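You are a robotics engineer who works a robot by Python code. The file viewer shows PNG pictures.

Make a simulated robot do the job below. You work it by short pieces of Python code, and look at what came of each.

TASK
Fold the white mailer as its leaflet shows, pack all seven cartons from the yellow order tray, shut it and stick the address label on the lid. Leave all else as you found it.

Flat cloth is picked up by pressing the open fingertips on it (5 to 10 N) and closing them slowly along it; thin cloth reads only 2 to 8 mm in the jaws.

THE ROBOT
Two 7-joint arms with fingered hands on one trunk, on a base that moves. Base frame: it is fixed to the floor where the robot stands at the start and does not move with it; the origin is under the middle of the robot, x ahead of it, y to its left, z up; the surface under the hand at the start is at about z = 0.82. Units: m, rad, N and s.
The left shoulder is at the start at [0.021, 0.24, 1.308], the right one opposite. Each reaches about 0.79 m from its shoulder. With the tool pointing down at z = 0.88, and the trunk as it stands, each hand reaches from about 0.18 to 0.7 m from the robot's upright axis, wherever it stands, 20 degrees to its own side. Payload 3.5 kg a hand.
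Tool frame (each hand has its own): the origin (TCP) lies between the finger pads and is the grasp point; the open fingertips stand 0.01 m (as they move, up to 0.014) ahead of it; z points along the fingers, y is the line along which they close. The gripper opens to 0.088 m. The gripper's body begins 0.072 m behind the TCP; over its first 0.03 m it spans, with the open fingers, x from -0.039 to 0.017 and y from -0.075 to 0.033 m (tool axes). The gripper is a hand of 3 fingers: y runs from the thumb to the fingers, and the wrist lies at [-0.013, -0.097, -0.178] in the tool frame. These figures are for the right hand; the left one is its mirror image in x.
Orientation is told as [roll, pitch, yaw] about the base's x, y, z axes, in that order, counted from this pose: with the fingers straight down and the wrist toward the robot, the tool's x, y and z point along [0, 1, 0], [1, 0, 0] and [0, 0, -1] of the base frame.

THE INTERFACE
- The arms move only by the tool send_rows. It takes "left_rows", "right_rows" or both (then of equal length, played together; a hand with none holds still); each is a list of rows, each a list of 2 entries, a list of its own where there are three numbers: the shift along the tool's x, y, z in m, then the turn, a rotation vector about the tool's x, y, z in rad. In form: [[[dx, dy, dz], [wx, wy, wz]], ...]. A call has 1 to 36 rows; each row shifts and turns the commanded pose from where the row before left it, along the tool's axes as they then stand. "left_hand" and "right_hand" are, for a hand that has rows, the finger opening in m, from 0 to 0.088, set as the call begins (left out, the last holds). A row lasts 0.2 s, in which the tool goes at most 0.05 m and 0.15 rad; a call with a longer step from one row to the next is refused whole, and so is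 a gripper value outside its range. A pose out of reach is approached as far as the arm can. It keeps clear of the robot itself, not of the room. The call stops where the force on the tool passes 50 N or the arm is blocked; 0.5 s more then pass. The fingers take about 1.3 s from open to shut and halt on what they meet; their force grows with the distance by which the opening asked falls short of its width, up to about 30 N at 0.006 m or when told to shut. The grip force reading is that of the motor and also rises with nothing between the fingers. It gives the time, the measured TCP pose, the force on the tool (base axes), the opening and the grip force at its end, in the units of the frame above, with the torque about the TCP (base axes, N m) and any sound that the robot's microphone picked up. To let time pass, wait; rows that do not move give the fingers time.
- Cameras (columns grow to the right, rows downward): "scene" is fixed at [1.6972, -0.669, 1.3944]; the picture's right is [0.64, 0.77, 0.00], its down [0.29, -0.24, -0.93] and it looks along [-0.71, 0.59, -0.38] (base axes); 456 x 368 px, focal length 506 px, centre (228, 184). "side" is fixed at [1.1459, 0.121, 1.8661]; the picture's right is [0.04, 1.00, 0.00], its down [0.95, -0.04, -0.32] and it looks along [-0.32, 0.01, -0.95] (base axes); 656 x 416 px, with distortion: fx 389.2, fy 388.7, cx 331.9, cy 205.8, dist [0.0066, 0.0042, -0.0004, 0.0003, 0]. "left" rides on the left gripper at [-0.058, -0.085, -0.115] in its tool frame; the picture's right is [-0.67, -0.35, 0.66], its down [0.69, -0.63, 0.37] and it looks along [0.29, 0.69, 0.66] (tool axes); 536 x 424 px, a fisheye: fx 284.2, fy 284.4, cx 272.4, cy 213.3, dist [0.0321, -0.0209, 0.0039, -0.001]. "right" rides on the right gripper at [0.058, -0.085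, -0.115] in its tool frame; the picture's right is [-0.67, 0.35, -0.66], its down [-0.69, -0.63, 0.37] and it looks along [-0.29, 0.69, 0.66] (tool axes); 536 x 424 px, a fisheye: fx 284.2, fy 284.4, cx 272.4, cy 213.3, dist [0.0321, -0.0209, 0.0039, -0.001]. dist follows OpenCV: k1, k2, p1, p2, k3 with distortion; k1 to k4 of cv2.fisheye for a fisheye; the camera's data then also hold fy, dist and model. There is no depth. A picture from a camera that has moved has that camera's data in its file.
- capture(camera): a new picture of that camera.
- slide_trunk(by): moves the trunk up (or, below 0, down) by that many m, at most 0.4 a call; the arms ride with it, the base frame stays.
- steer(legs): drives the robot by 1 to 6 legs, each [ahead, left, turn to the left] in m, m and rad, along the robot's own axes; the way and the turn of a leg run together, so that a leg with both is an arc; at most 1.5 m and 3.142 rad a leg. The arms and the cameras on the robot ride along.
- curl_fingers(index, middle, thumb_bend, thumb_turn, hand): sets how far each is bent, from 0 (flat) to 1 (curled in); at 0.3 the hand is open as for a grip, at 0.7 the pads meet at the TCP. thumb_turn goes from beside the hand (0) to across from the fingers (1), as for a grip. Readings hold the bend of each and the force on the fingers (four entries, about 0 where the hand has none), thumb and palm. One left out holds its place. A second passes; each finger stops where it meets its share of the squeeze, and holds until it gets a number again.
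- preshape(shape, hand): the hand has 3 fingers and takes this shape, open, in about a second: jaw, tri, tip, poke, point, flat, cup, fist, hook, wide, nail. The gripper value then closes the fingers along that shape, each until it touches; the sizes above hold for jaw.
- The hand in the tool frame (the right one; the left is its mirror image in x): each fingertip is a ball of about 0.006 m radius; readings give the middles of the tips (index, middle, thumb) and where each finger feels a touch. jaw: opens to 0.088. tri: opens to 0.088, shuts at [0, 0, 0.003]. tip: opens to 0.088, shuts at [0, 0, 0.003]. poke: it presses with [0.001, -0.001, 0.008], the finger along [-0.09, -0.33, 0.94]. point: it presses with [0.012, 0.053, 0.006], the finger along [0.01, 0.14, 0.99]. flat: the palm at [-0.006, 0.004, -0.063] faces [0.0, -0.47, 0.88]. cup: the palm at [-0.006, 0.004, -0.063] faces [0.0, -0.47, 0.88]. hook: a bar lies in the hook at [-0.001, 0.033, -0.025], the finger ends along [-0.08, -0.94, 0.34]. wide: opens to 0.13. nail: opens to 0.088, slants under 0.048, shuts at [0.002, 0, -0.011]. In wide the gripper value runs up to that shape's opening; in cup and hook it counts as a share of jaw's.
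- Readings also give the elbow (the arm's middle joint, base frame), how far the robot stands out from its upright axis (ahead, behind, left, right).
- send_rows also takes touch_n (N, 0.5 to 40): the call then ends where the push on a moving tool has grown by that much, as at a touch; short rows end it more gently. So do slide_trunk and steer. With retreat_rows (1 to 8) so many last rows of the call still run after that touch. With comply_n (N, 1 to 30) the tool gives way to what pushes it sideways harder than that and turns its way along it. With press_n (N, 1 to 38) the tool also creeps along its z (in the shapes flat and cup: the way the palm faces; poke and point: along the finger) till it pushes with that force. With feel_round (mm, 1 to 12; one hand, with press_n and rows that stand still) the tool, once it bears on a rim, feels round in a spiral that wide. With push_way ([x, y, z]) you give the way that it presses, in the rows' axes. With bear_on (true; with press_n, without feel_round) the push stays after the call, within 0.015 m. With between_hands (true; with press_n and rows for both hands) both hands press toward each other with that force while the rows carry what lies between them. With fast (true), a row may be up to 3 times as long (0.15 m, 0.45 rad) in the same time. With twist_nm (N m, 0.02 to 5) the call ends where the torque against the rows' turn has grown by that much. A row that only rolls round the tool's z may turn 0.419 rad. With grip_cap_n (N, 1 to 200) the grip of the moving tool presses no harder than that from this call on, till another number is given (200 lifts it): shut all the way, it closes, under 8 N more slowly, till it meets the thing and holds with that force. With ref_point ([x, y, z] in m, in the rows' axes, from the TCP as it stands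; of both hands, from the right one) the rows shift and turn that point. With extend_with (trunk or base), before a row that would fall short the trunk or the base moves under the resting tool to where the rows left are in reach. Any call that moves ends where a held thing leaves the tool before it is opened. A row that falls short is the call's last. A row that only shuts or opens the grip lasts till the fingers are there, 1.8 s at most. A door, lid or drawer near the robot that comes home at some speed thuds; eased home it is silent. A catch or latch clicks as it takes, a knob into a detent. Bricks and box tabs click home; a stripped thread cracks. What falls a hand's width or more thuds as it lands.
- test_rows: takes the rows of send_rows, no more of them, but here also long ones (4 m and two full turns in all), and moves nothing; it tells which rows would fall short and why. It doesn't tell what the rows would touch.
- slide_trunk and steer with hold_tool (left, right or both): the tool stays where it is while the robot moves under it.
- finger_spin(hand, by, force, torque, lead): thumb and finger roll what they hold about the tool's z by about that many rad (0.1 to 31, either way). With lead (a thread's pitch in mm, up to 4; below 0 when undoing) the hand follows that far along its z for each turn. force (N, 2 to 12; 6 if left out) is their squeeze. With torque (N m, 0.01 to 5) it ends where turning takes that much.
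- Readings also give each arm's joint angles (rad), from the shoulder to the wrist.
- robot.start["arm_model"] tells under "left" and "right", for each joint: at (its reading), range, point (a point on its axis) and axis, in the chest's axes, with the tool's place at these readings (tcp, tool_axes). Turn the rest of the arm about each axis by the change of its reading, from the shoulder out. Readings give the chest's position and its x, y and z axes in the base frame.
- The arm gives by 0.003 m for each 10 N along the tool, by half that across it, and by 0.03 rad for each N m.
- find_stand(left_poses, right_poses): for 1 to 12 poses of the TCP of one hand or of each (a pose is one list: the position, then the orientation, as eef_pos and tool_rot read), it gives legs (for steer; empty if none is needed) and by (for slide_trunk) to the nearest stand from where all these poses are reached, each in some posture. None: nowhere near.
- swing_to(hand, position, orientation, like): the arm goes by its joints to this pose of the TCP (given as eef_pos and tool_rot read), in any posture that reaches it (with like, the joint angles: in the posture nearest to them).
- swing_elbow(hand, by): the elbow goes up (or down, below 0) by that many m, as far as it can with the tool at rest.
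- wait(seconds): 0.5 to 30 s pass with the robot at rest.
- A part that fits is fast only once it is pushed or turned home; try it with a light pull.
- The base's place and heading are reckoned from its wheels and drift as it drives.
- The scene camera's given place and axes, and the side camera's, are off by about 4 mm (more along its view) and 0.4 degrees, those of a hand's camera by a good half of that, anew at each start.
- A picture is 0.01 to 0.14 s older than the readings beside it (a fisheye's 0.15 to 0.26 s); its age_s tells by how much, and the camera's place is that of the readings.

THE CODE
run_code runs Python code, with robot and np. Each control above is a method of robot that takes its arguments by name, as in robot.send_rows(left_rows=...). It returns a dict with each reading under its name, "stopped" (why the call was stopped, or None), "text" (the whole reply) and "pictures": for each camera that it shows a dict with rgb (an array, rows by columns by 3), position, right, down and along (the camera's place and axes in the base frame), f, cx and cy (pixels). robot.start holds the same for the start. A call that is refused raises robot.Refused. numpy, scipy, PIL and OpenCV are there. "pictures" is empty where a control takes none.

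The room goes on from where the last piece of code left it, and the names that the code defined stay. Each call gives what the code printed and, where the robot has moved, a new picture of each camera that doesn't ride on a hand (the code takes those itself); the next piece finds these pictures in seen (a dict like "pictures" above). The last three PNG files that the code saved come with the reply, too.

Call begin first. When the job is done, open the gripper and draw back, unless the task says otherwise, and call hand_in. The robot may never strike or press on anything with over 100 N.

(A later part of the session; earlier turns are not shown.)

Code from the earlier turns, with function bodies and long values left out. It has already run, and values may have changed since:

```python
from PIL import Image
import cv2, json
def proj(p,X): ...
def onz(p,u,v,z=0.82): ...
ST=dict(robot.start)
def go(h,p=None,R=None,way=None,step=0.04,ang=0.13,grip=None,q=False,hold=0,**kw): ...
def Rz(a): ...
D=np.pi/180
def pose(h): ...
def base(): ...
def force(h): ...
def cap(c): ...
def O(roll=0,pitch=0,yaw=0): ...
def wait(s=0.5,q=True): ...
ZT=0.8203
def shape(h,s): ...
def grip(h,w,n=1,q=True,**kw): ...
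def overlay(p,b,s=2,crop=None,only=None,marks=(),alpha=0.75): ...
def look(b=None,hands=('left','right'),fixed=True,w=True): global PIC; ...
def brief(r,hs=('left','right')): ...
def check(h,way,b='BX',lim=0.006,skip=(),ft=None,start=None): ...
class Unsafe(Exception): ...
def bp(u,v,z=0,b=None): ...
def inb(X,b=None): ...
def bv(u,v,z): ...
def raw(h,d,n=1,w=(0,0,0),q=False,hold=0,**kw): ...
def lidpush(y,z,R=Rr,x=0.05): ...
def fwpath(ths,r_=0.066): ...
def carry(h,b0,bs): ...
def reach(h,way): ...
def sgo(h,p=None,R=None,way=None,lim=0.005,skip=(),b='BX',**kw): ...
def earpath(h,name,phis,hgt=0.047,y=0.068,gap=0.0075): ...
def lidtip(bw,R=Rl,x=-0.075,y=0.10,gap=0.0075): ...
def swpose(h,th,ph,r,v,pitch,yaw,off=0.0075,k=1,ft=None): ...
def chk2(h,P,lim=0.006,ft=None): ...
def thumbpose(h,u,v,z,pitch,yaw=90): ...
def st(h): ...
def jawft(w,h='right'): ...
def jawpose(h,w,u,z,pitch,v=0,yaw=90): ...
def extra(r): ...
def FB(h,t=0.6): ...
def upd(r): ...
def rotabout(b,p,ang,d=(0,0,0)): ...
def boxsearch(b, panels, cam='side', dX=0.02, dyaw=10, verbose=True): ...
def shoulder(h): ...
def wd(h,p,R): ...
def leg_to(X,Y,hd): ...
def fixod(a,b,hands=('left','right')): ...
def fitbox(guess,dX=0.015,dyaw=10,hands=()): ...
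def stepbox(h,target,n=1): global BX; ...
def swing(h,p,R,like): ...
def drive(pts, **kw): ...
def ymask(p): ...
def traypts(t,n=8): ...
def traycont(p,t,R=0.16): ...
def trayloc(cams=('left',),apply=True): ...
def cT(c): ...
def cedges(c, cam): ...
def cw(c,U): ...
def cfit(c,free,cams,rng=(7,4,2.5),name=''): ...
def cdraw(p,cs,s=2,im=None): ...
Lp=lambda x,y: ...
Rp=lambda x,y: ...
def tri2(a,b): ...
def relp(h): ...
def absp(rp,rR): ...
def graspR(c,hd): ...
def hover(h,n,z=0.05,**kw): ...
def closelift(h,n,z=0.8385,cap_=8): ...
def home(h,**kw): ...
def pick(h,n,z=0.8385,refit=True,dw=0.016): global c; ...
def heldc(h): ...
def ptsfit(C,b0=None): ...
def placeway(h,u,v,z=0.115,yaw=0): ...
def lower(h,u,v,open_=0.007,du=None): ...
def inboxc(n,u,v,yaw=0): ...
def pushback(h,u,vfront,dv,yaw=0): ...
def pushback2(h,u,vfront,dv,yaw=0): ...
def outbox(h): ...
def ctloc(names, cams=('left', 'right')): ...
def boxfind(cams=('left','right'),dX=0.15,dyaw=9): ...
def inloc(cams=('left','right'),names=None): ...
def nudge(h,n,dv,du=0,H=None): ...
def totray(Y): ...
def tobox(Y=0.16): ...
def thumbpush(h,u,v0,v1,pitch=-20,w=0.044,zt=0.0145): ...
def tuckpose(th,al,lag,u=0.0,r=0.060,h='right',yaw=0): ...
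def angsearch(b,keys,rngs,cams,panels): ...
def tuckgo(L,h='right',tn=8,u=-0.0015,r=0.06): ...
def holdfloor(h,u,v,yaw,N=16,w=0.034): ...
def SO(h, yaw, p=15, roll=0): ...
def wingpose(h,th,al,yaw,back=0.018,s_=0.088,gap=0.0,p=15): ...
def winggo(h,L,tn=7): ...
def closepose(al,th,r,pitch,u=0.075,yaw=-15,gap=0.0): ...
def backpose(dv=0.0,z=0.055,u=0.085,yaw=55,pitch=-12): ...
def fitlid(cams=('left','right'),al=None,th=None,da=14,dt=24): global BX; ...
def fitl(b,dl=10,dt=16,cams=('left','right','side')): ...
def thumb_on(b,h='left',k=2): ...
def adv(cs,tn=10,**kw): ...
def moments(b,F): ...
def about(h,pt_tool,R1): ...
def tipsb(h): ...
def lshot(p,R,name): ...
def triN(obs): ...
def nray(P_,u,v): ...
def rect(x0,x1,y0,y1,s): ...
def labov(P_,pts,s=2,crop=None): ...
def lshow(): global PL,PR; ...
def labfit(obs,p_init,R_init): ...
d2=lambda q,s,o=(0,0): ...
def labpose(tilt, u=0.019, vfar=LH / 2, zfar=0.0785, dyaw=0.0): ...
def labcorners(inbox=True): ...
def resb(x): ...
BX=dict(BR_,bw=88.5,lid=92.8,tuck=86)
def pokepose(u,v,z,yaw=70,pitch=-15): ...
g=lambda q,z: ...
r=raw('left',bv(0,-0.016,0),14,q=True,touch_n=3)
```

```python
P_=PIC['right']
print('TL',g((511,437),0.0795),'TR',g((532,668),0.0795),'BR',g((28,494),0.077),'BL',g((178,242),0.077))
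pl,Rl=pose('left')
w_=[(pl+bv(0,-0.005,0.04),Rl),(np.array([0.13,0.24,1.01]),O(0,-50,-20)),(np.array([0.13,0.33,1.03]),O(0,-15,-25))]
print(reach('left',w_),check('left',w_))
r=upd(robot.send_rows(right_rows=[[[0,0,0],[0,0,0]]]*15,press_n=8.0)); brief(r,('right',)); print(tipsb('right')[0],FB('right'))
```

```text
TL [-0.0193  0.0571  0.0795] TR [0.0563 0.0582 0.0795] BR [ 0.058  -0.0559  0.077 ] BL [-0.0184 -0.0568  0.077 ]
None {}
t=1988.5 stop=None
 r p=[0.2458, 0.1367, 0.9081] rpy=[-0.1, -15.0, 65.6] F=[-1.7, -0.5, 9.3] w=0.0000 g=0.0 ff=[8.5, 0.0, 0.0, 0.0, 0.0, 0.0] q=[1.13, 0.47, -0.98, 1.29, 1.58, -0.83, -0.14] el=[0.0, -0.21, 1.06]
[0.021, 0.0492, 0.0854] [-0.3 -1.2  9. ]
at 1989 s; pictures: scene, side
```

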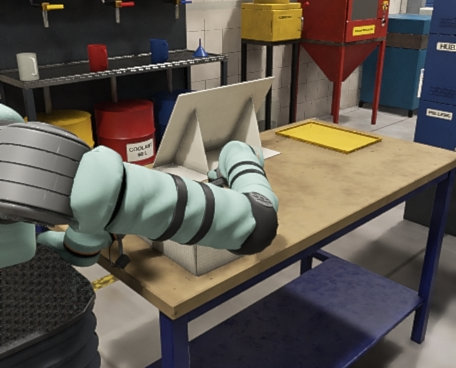

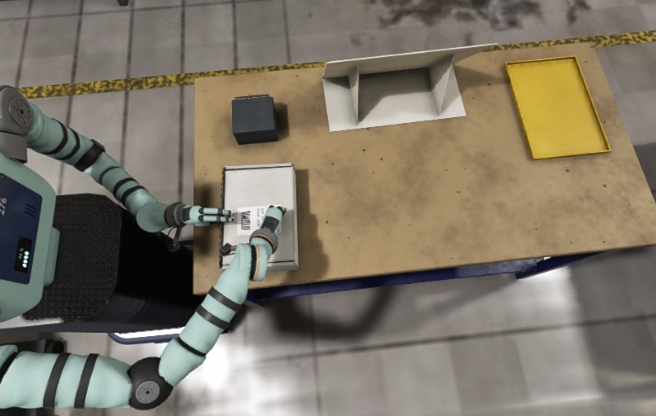

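```python
raw('right',bv(0,0,0.012),3,q=True)
sgo('left',way=w_,step=0.02,ang=0.08)
def dab(u,v,N=8,n=10,yaw=60):
    zt=0.0783+0.0215*v
    p_,R_=pokepose(u,v,zt+0.010,yaw); go('right',p_,R_,step=0.015,ang=0.08,q=True)
    p_,R_=pokepose(u,v,zt+0.001,yaw); go('right',p_,R_,step=0.003,q=True,touch_n=4)
    r=upd(robot.send_rows(right_rows=[[[0,0,0],[0,0,0]]]*n,press_n=N)); print((u,v),r['stopped'],tipsb('right')[0],np.round(r['right_mean force'],1),r['right_finger forces'][0],extra(r))
    raw('right',bv(0,0,0.012),3,q=True)
dab(0.019,0.0,9,14)
look(None,hands=('right','left'),fixed=True)
```

```text
t=1994.5 stop=None
 l p=[0.1312, 0.3302, 1.0284] rpy=[-0.3, -14.9, -24.5] F=[0.1, 0.4, -0.7] w=0.0067 g=0.2 ff=[0.0, 0.0, 0.0, 0.1, 0.0, 0.1] q=[0.53, 1.45, -0.39, 2.34, 1.25, -1.04, 1.01] el=[-0.18, 0.62, 1.16]
(0.019, 0.0) None [0.0173, -0.0025, 0.0833] [-0.1  0.6  8.5] 10.5 []
at 2003 s; pictures: scene, side, fixed.png, right.png, left.png
```

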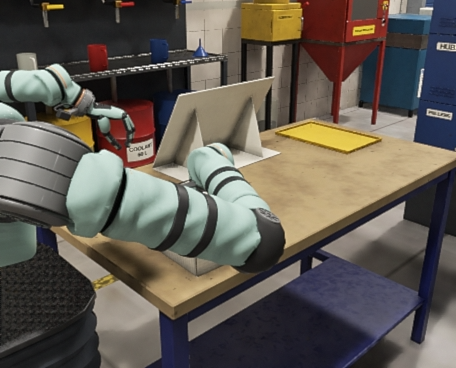

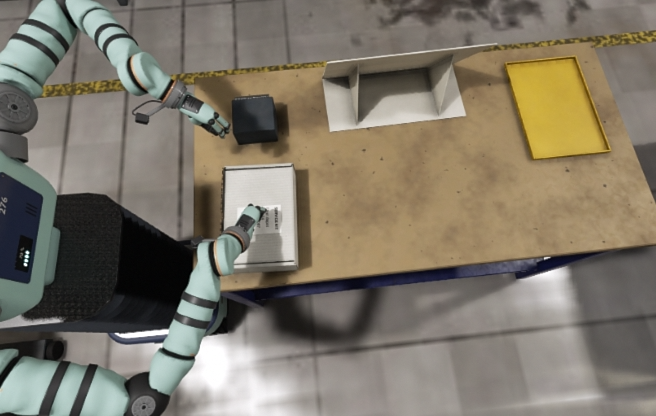

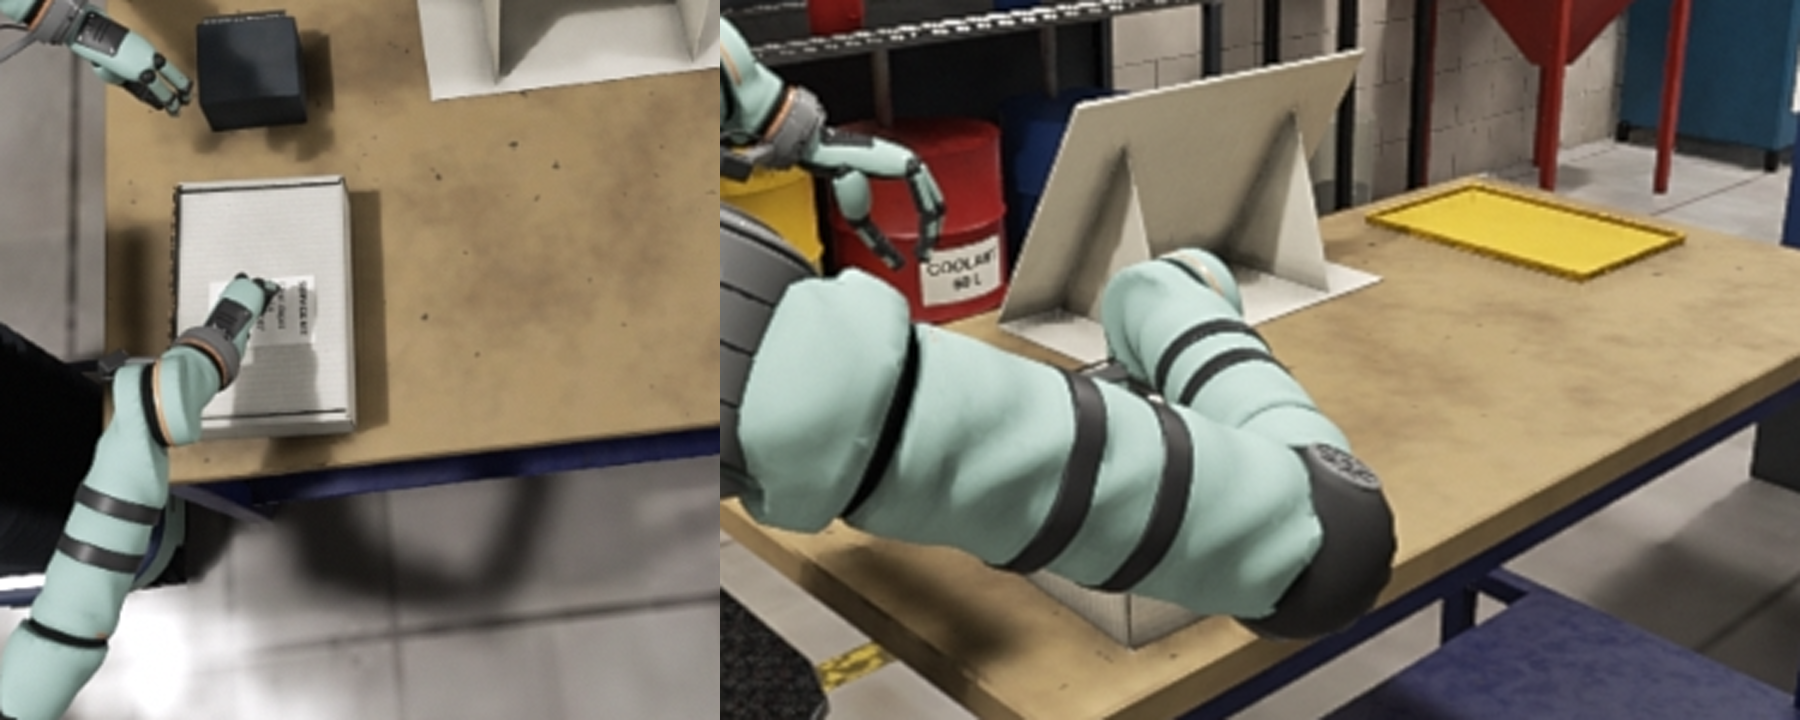

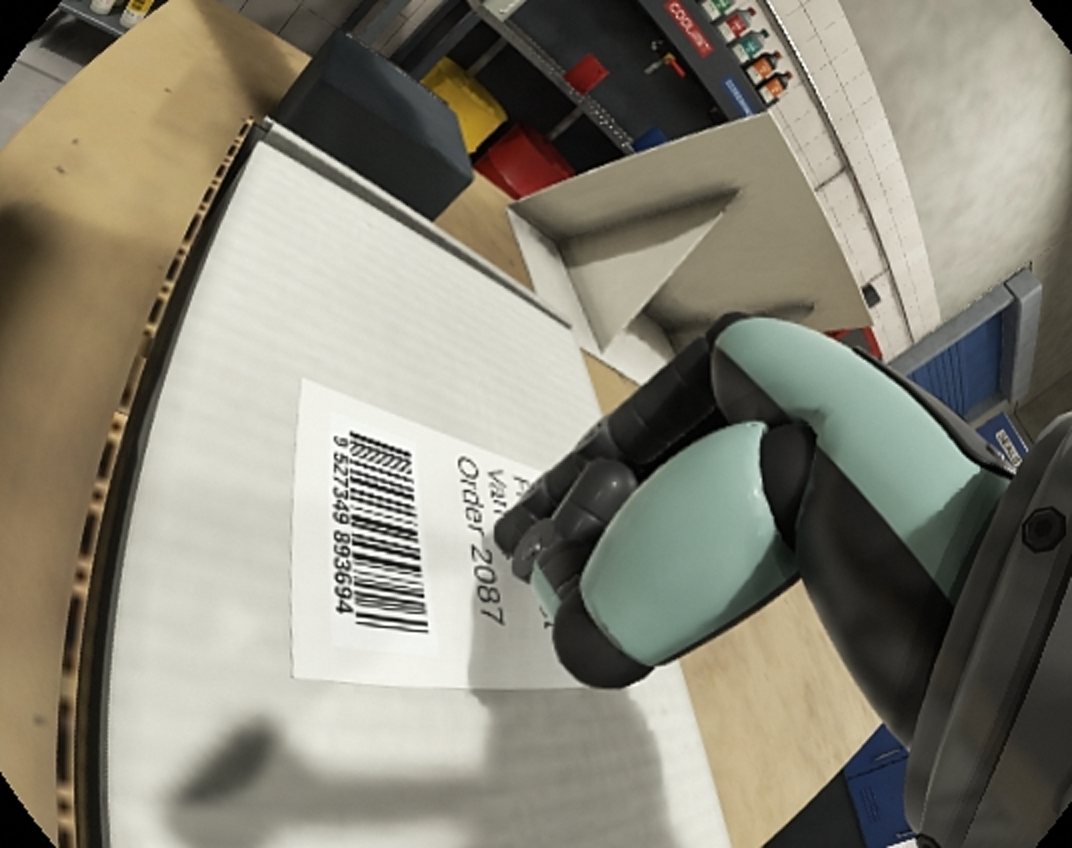

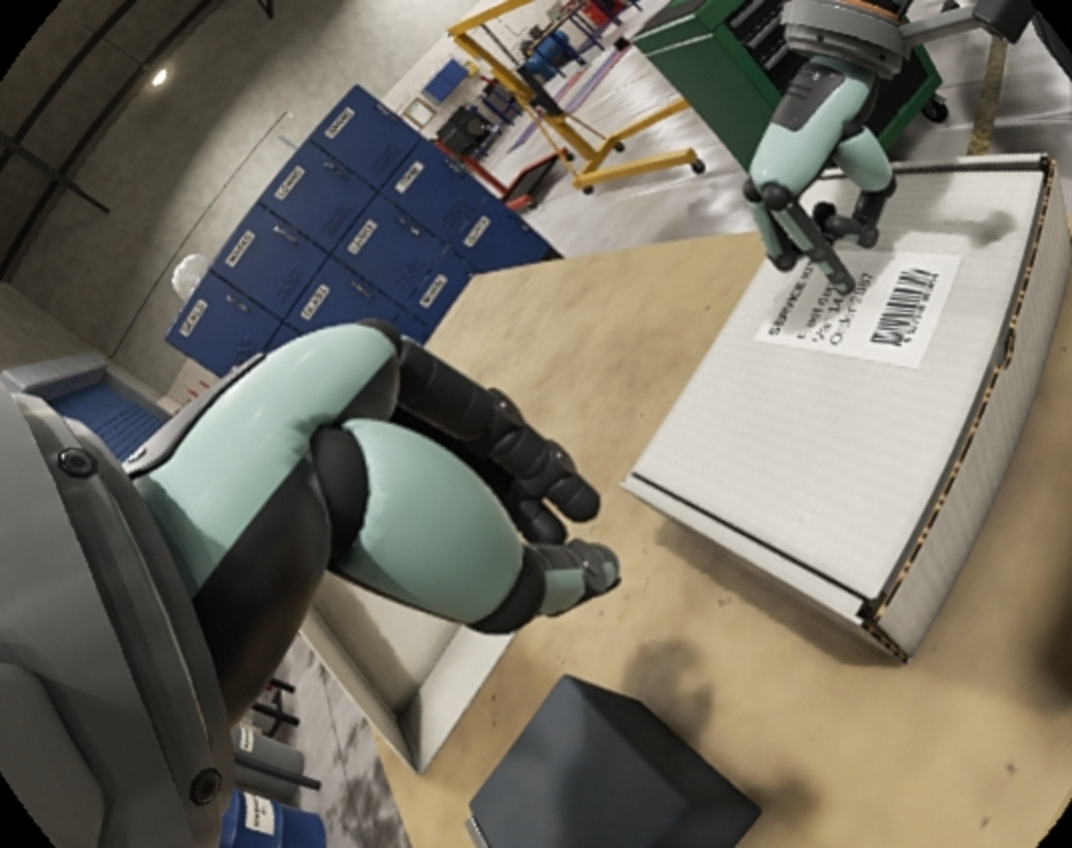

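```python
for v_,us in [(0.043,(-0.008,0.046)),(0.016,(0.046,0.019,-0.008)),(-0.016,(-0.008,0.019,0.046)),(-0.043,(0.046,0.019,-0.008))]:
    for u_ in us: dab(u_,v_,8,9)
look(None,hands=('right','left'),fixed=False)
```

```text
(-0.008, 0.043) None [-0.0077, 0.0418, 0.0846] [ 0.  -0.1  7.1] 8.3 []
(0.046, 0.043) None [0.0467, 0.0418, 0.0851] [ 0.5 -1.3  7.6] 9.0 []
(0.046, 0.016) None [0.0452, 0.0155, 0.0838] [0.4 0.  7.7] 6.7 []
(0.019, 0.016) None [0.0195, 0.0142, 0.0839] [-1.1 -1.2  7.3] 7.1 []
(-0.008, 0.016) None [-0.0091, 0.0153, 0.0849] [0.3 0.2 7.4] 7.9 []
(-0.008, -0.016) None [-0.0073, -0.0179, 0.084] [ 0.5 -1.4  7.5] 7.9 []
(0.019, -0.016) None [0.0198, -0.0168, 0.0827] [0.4 0.5 7.3] 10.0 []
(0.046, -0.016) None [0.0461, -0.0165, 0.0841] [-0.   1.   7.2] 7.7 []
(0.046, -0.043) None [0.0452, -0.0437, 0.0823] [-0.   0.6  7.3] 7.8 []
(0.019, -0.043) None [0.0192, -0.0457, 0.0838] [ 0.3 -0.6  7.5] 8.4 []
(-0.008, -0.043) None [-0.011, -0.0442, 0.0829] [ 0.3 -0.1  7.5] 7.5 []
at 2060 s; pictures: scene, side, right.png, left.png
```

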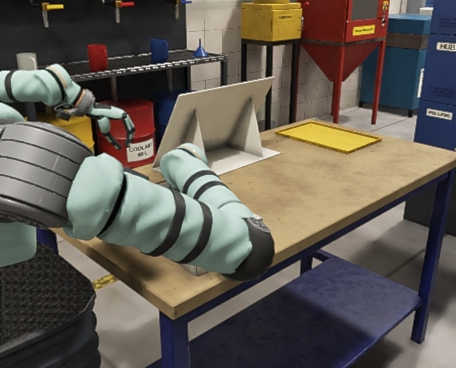

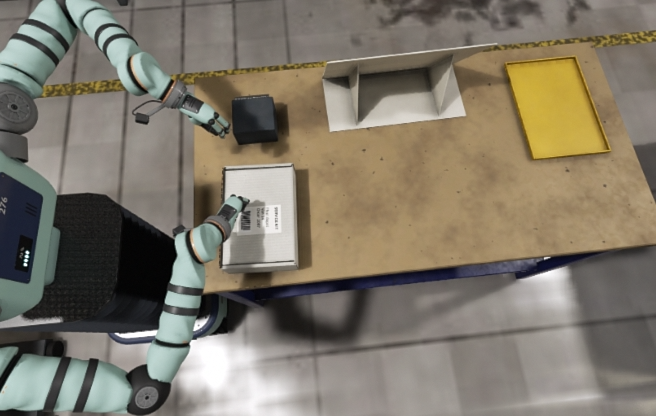

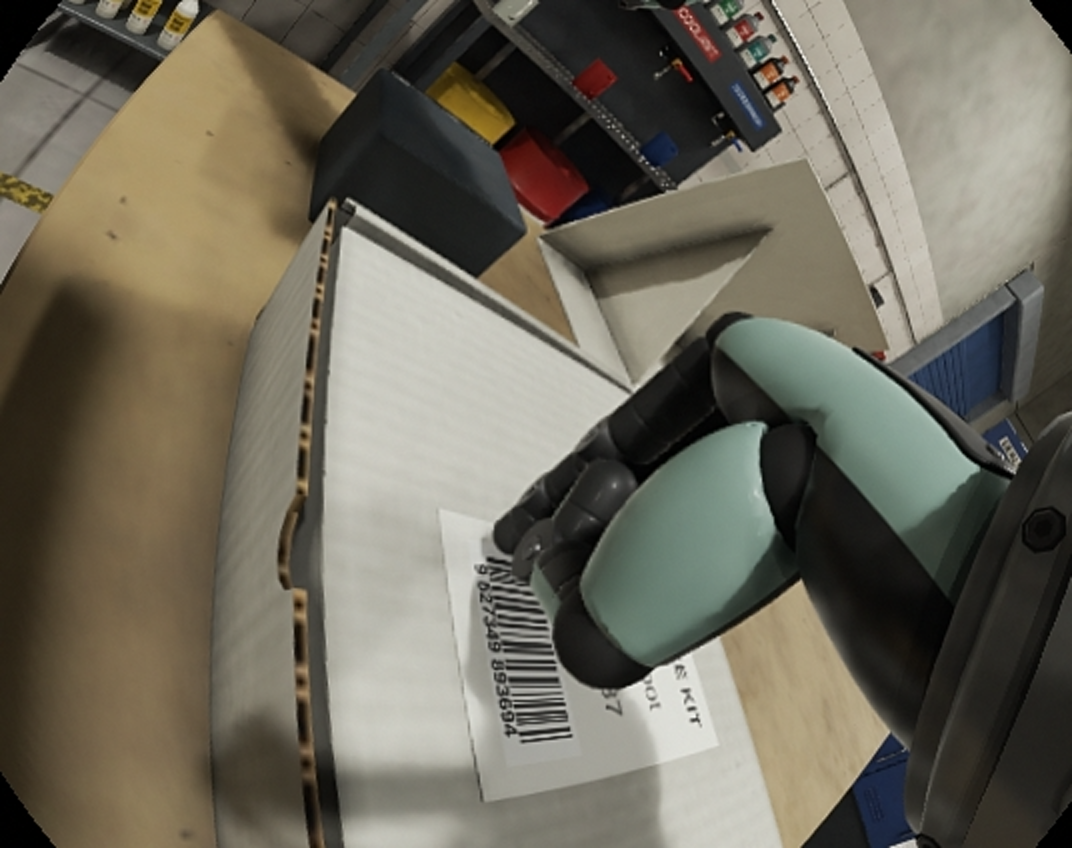

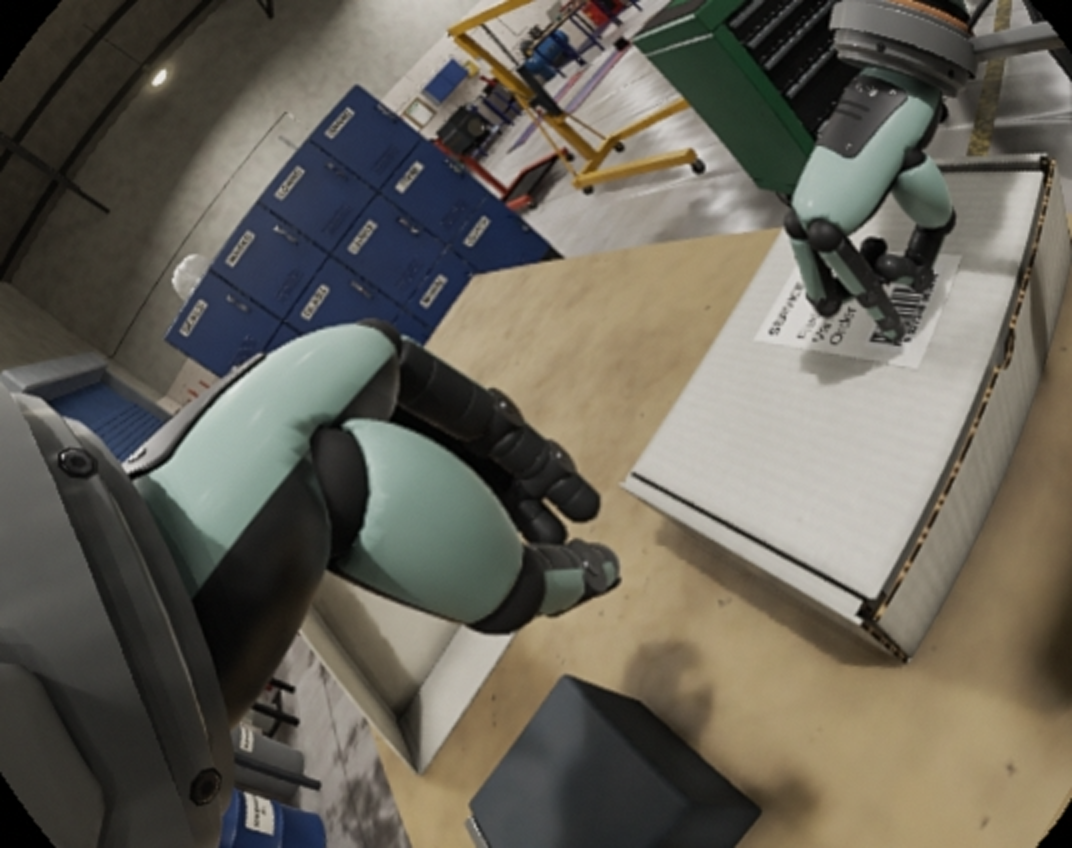

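```python
p_,R_=pokepose(0.066,-0.03,0.09,60); go('right',p_,R_,step=0.015,q=True); wait(0.5); A0=cap('left'); A0r=cap('right')
p2_,_=pokepose(0.066,-0.03,0.078,60); go('right',p2_,R_,step=0.003,q=True,touch_n=2)
upd(robot.send_rows(right_rows=[[[0,0,0],[0,0,0]]]*6,press_n=1.8))
for i in range(3):
    r=raw('right',bv(-0.008,0,0),6,q=True,press_n=1.8); print(tipsb('right')[0],np.round(Rz(-BX['yaw']*D)@force('right'),1),r['right_finger forces'][0],r['stopped'])
raw('right',bv(0,0,0.012),3,q=True); go('right',p_,R_,step=0.015,q=True); wait(0.5); A1=cap('left'); A1r=cap('right')
cr=(360,110,536,260)
a,b_=overlay(A0,None,4,cr),overlay(A1,None,4,cr)
Image.fromarray(np.vstack([np.hstack([a,b_]),np.hstack([np.clip(np.abs(a.astype(int)-b_)*3,0,255).astype(np.uint8),np.zeros_like(a)])])).save('z.png')
```

```text
[0.0591, -0.0321, 0.0831] [ 3.4 -0.1  3.4] 5.7 None
[0.0517, -0.0324, 0.0816] [2.8 0.3 2.6] 5.3 None
[0.0422, -0.0334, 0.0841] [ 2.1 -0.2  3.5] 4.9 None
at 2072 s; pictures: scene, side, z.png
```

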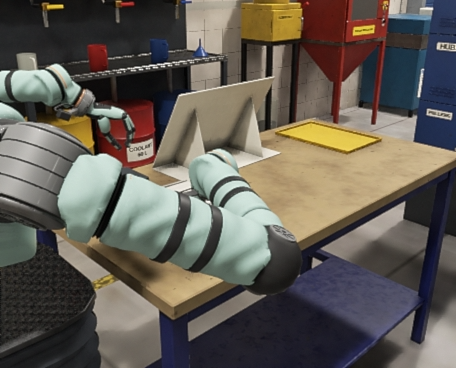

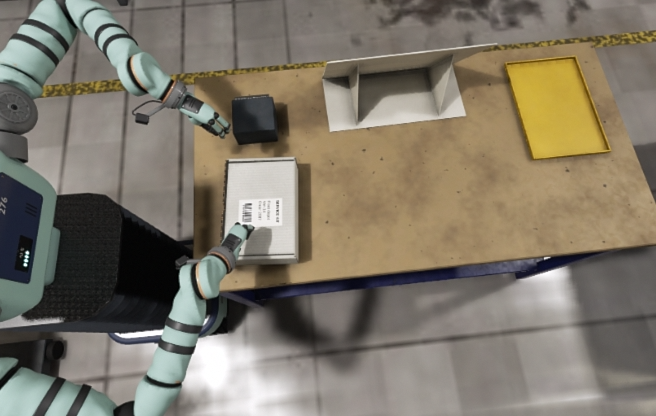

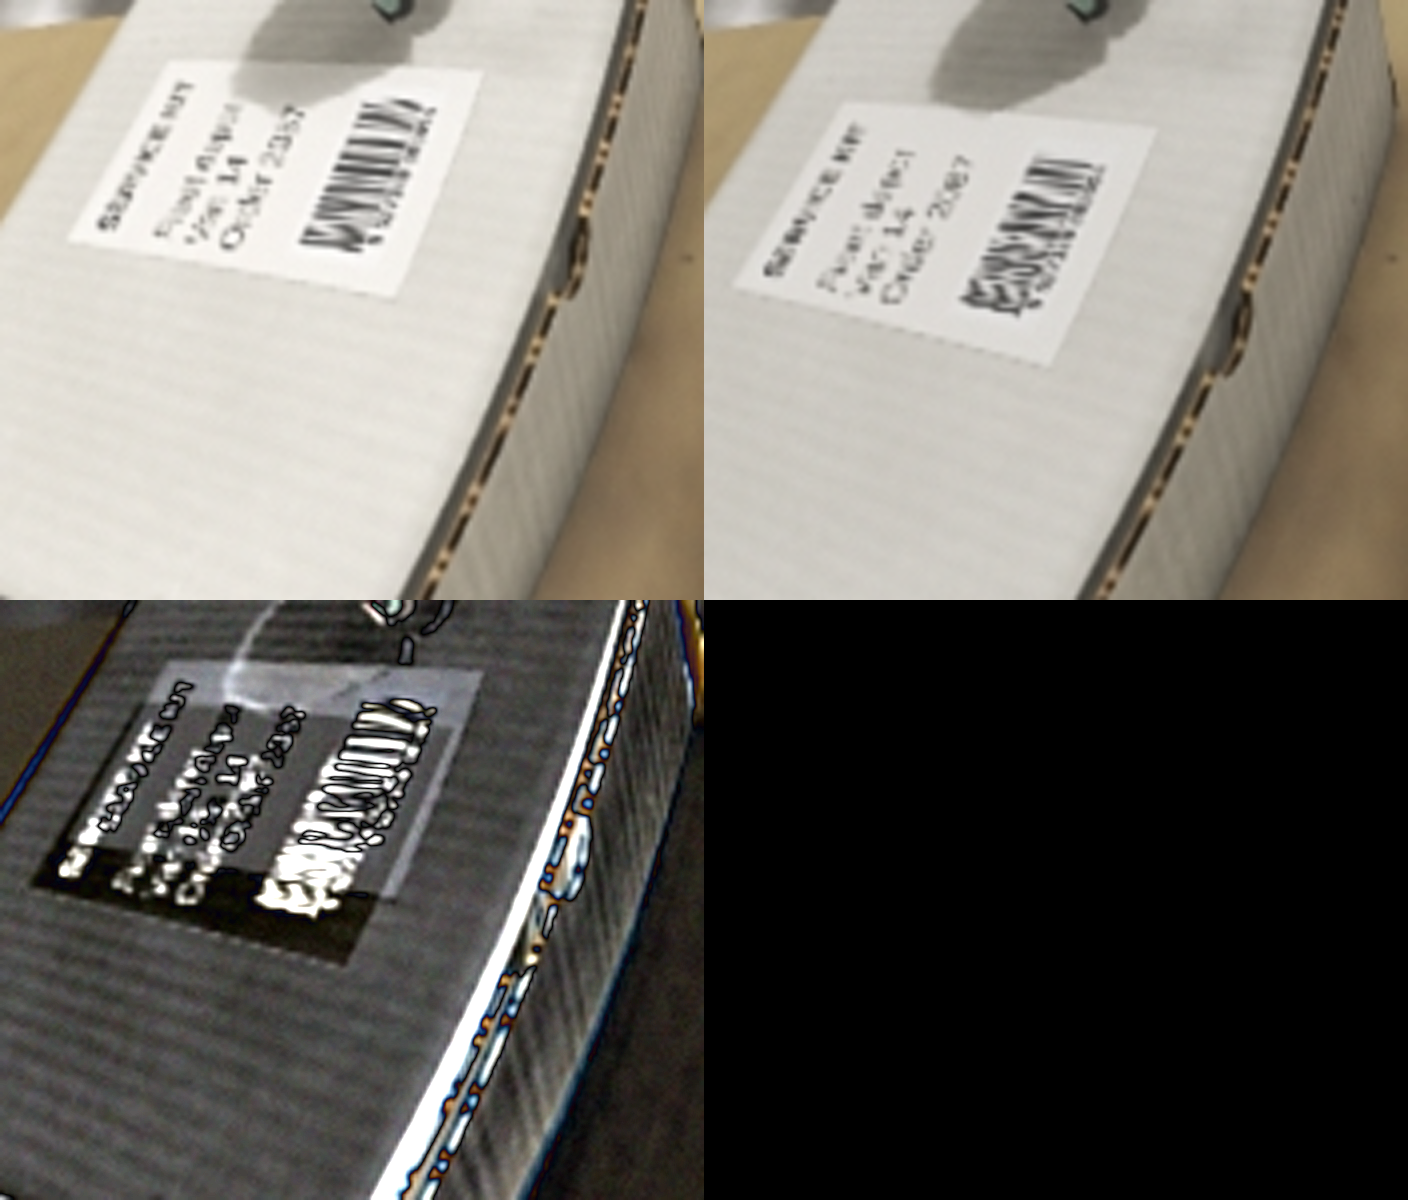

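```python
def labmeas(P_,pts,s,o):
    X=[onz(P_,*d2(q,s,o),z=ZT+z_) for q,z_ in zip(pts,(0.0795,0.0795,0.077,0.077))]; return np.array(X)
XA=labmeas(A0,[(68,240),(171,60),(483,73),(394,297)],4,cr[:2]); XB=labmeas(A1,[(734-704,286),(845-704,102),(1157-704,128),(1050-704,367)],4,cr[:2])
sh=(XB-XA).mean(0); print(np.round(Rz(-BX['yaw']*D)@sh,4))
BX=dict(BX,X=BX['X']+sh[0],Y=BX['Y']+sh[1])
p_,R_=pokepose(0.019,0.0,0.09,60); go('right',p_,R_,step=0.015,q=True)
p2_,_=pokepose(0.019,0.0,0.0785,60); go('right',p2_,R_,step=0.003,q=True,touch_n=2)
upd(robot.send_rows(right_rows=[[[0,0,0],[0,0,0]]]*6,press_n=3.0)); print(tipsb('right')[0])
r=raw('right',bv(0.008,0,0),8,q=True,press_n=3.0); print(tipsb('right')[0],np.round(Rz(-BX['yaw']*D)@force('right'),1),r['right_finger forces'][0],r['stopped'])
raw('right',bv(0,0,0.012),3,q=True); go('right',*pokepose(0.09,-0.03,0.09,60),step=0.015,q=True); wait(0.5); A2=cap('left')
a,b_=overlay(A1,None,4,cr),overlay(A2,None,4,cr)
Image.fromarray(np.vstack([np.hstack([a,b_]),np.hstack([np.clip(np.abs(a.astype(int)-b_)*3,0,255).astype(np.uint8),np.zeros_like(a)])])).save('z.png')
```

```text
[-0.0199  0.0034  0.    ]
[0.0192, -0.0016, 0.0848]
[0.0251, 0.0011, 0.0848] [-1.4 -0.1  2.7] 2.4 None
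at 2081 s; pictures: scene, side, z.png
```

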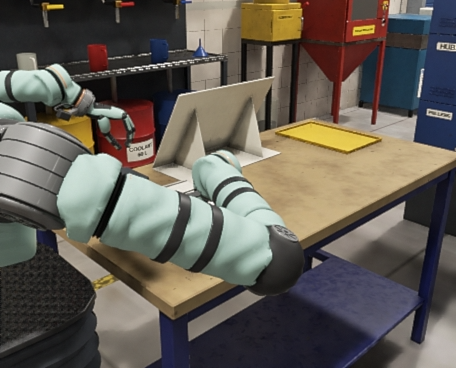

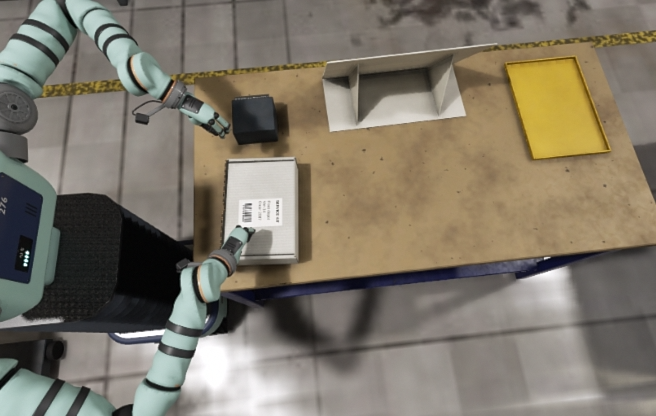

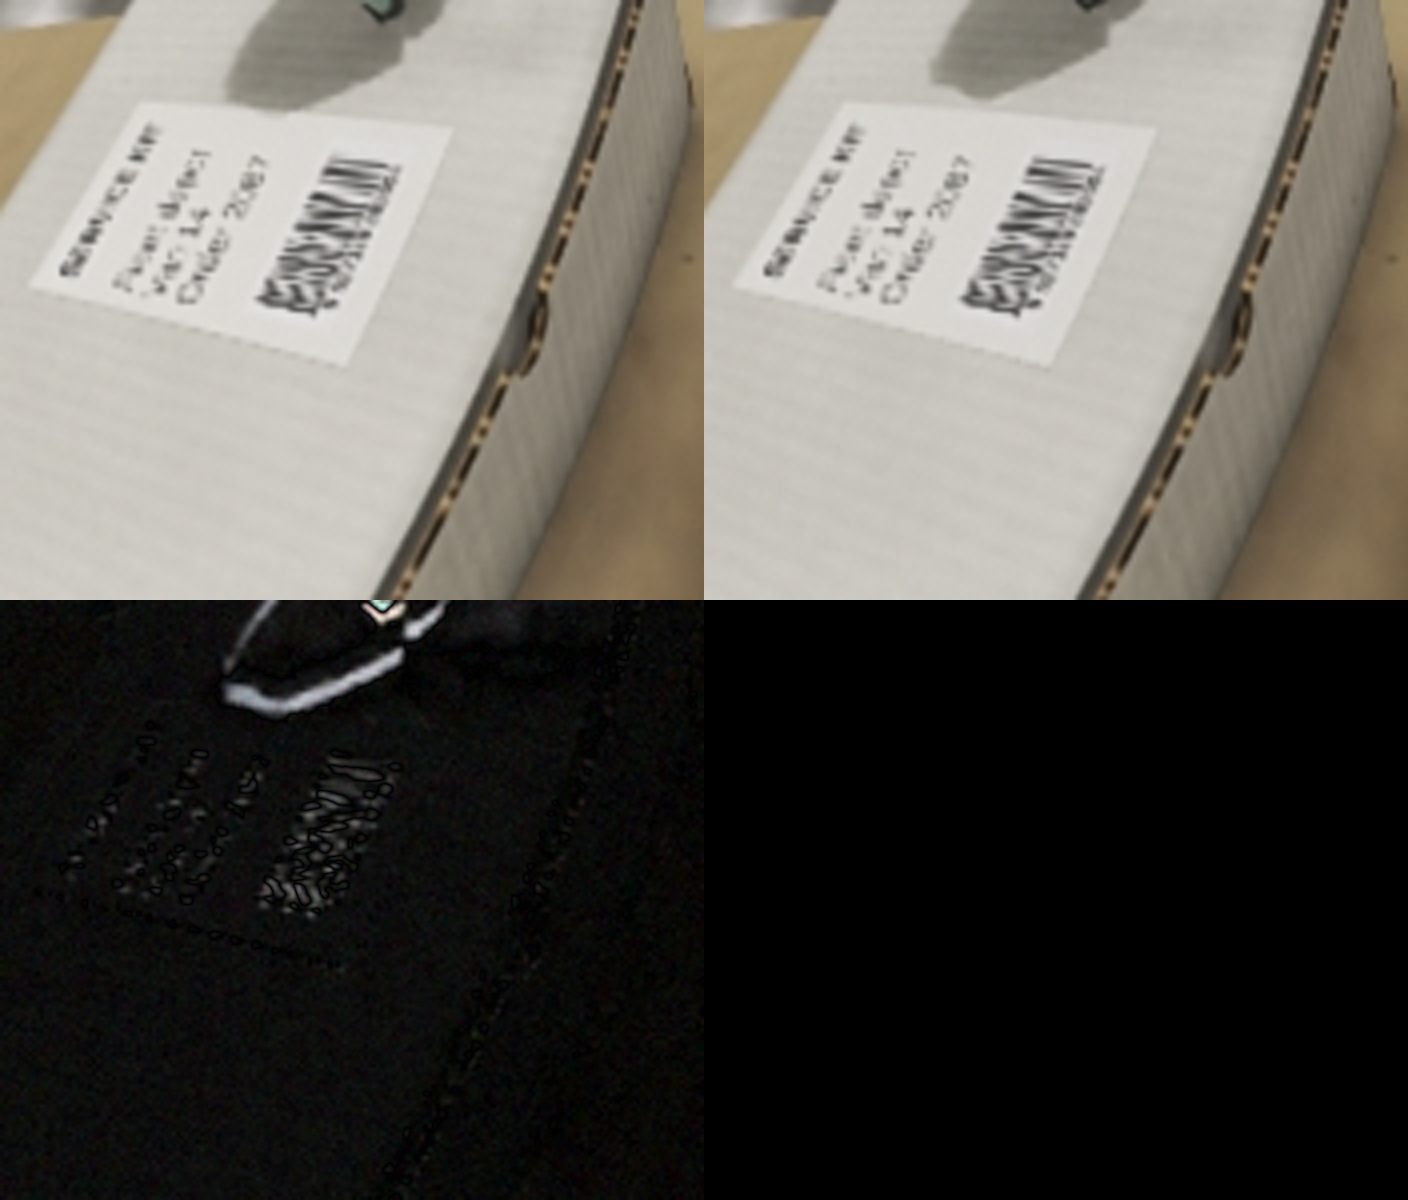

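```python
p_,R_=pokepose(0.03,0.0,0.09,60); go('right',p_,R_,step=0.015,q=True)
p2_,_=pokepose(0.03,0.0,0.0785,60); go('right',p2_,R_,step=0.003,q=True,touch_n=2)
upd(robot.send_rows(right_rows=[[[0,0,0],[0,0,0]]]*6,press_n=3.0)); print(tipsb('right')[0])
for i in range(2):
    r=raw('right',bv(-0.005,0,0),5,q=True,press_n=3.0); print(tipsb('right')[0],np.round(Rz(-BX['yaw']*D)@force('right'),1),r['right_finger forces'][0],r['stopped'])
raw('right',bv(0,0,0.012),3,q=True); go('right',*pokepose(0.09,-0.03,0.09,60),step=0.015,q=True); wait(0.5); A3=cap('left')
def top(P_,s=3000):
    gx,gy=np.meshgrid(np.arange(-0.17,0.1,1/s),np.arange(0.11,-0.11,-1/s)); X=bp(0,0,0)+np.stack([gx,gy,0.0783+0.0215*gy],-1)@Rz(BX['yaw']*D).T
    uv=proj(P_,X).astype(np.float32); return cv2.remap(P_['rgb'],uv[...,0],uv[...,1],cv2.INTER_CUBIC)
Image.fromarray(np.vstack([top(A2),top(A3)])).save('z.png')
```

```text
[0.0306, -0.0017, 0.0828]
[0.0281, -0.0008, 0.084] [1.4 0.4 4.6] 4.3 None
[0.0252, -0.0035, 0.0866] [0.3 1.3 3.8] 3.4 None
at 2091 s; pictures: scene, side, z.png
```

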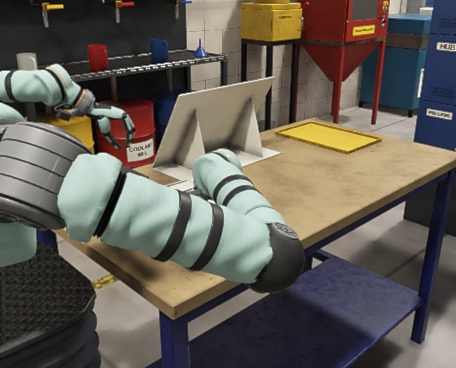

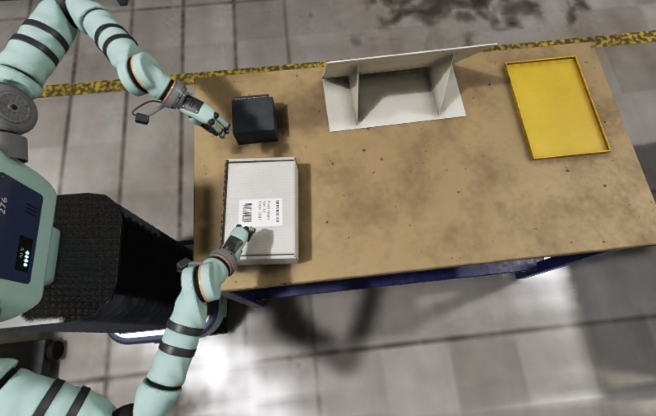

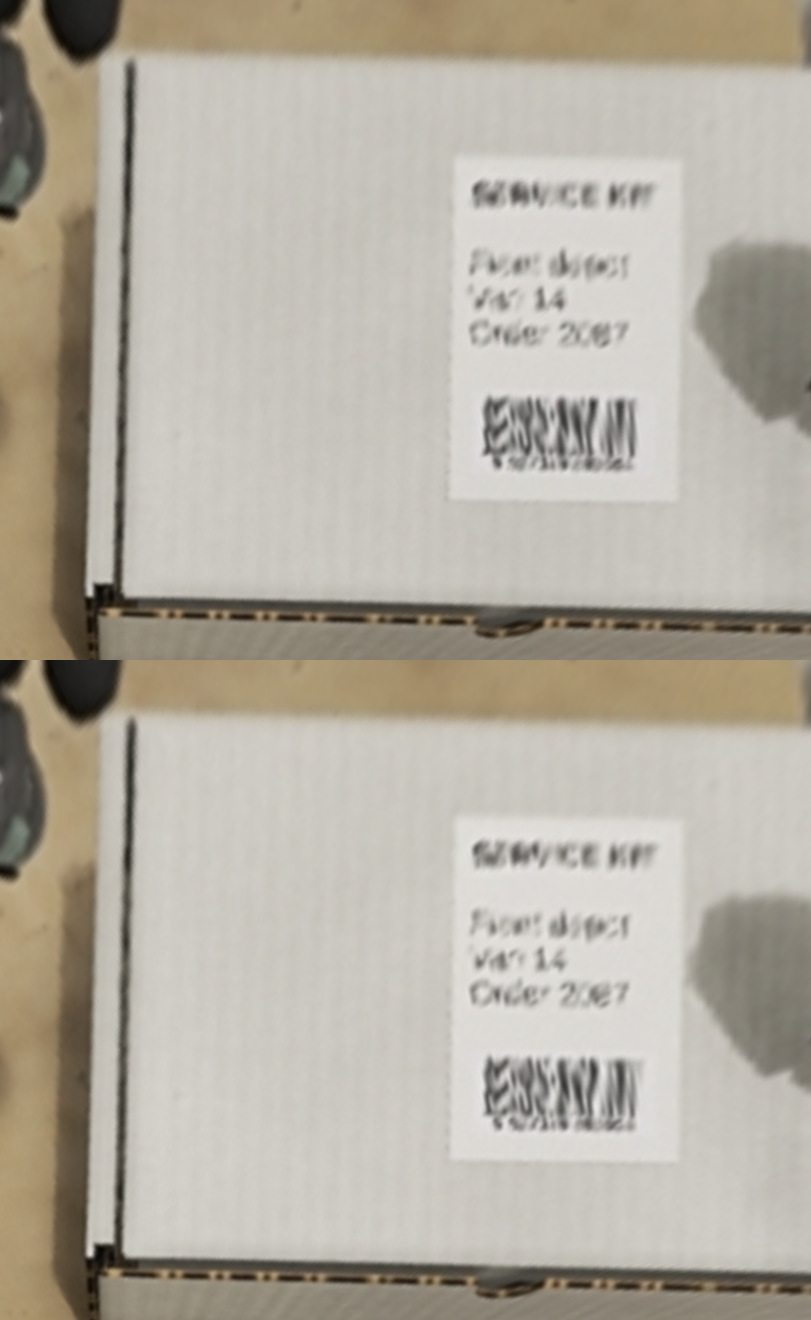

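```python
p_,R_=pokepose(0.0,0.0,0.09,60); go('right',p_,R_,step=0.015,q=True)
p2_,_=pokepose(0.0,0.0,0.0785,60); go('right',p2_,R_,step=0.003,q=True,touch_n=2)
upd(robot.send_rows(right_rows=[[[0,0,0],[0,0,0]]]*6,press_n=4.0)); print(tipsb('right')[0])
def labshift(P1,P2):
    a=cv2.cvtColor(top(P1),cv2.COLOR_RGB2GRAY); b=cv2.cvtColor(top(P2),cv2.COLOR_RGB2GRAY); out=[]
    for (x0,y0,x1,y1) in [(470,385,560,480),(70,560,170,640)]:
        m=cv2.matchTemplate(b[max(y0-20,0):y1+20,x0-60:x1+90],a[y0:y1,x0:x1],cv2.TM_CCOEFF_NORMED); _,mx,_,l=cv2.minMaxLoc(m); out.append((round((l[0]-60)/3,1),round(-(l[1]-20)/3,1),round(mx,2)))
    return out
for i in range(4):
    r=raw('right',bv(0.006,0,0),4,q=True,press_n=4.0); sh_=labshift(A3,cap('left'))
    print(tipsb('right')[0],np.round(Rz(-BX['yaw']*D)@force('right'),1),r['right_finger forces'][0],r['stopped'],'label, box shift mm',sh_)
    if abs(sh_[0][0]-sh_[1][0])>2.5 and sh_[0][2]>0.7: break
raw('right',bv(0,0,0.012),3,q=True); go('right',*pokepose(0.11,-0.03,0.1,60),step=0.015,q=True); wait(0.5); A4=cap('left'); print(labshift(A3,A4))
Image.fromarray(np.vstack([top(A3),top(A4)])).save('z.png')
```

```text
[-0.0007, -0.0006, 0.0837]
[0.0033, 0.002, 0.0843] [-1.6  0.5  4. ] 3.5 None label, box shift mm [(0.0, -0.3, 0.91), (0.0, 0.3, 1.0)]
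[0.0117, -0.0007, 0.0853] [-1.6  0.1  4.3] 3.4 None label, box shift mm [(-0.3, -0.3, 0.95), (-0.3, 0.3, 1.0)]
[0.018, -0.0012, 0.085] [-0.6  0.4  2.6] 2.9 None label, box shift mm [(-0.7, 0.3, 0.98), (-0.3, 0.3, 1.0)]
[0.0219, -0.0001, 0.0835] [-1.7  0.9  3.3] 3.3 None label, box shift mm [(0.0, -0.7, 0.9), (0.0, 0.3, 1.0)]
[(-0.3, 1.3, 0.92), (-0.3, 0.0, 1.0)]
at 2104 s; pictures: scene, side, z.png
```

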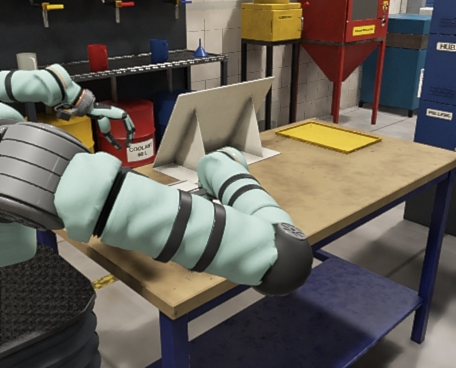

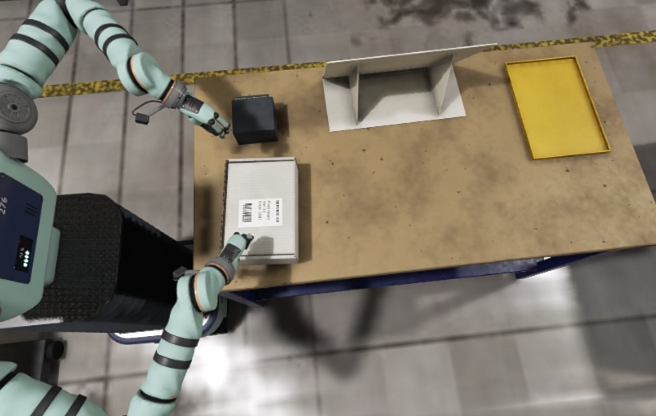

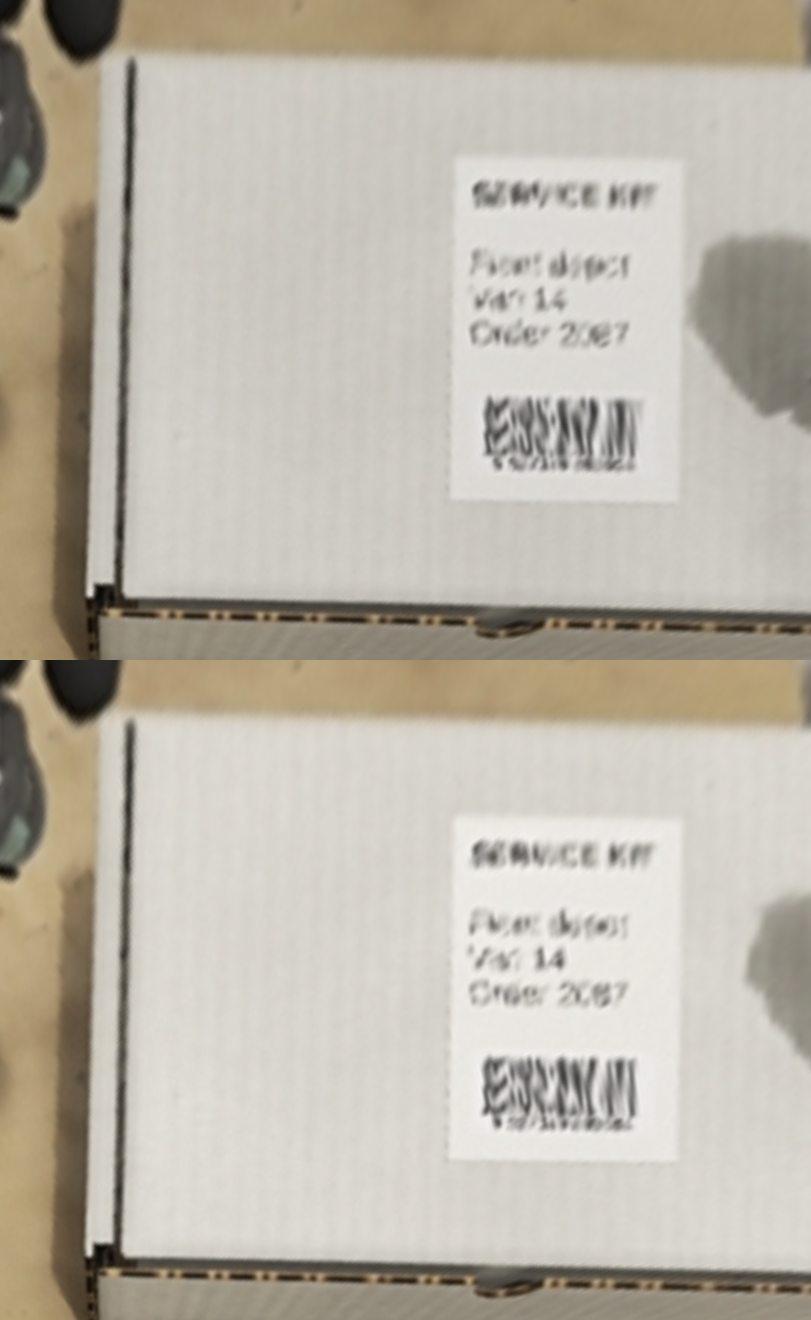

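```python
raw('right',[0,0,0.08],4,q=True)
shape('right','jaw'); grip('right',0.088,grip_cap_n=200); grip('left',0.088,grip_cap_n=200)
home('right'); home('left')
B_=base(); drive([(B_[0]-0.15,B_[1],0)])
wait(10); look(None,hands=('left','right'),fixed=False); brief(wait(0.5))
s0=robot.start['pictures']['side']['rgb']; s1=cap('side')['rgb']
Image.fromarray(np.vstack([cv2.resize(x[20:320,150:656],None,fx=2.2,fy=2.2,interpolation=cv2.INTER_CUBIC) for x in (s0,s1)])).save('z.png')
```

```text
t=2114 base [-0.47   0.092] -0.8 None []
t=2124.8 stop=None
 l p=[-0.0399, 0.2768, 1.0181] rpy=[0.1, -5.3, -15.9] F=[1.0, 0.3, 0.4] w=0.0868 g=0.2 ff=[0.0, 0.0, 0.0, 0.0, 0.1, 0.1] q=[0.86, 1.24, -0.65, 2.41, 1.36, -1.61, 1.51] el=[-0.25, 0.58, 1.14]
 r p=[-0.0429, -0.1051, 1.0191] rpy=[0.1, -4.9, 14.3] F=[1.0, -0.0, 0.2] w=0.0819 g=0.1 ff=[0.0, 0.1, 0.0, 0.1, 0.0, 0.0] q=[1.02, 1.35, -0.85, 2.41, 1.34, -1.47, 1.54] el=[-0.26, -0.41, 1.18]
at 2125 s; pictures: scene, side, left.png, right.png, z.png
```

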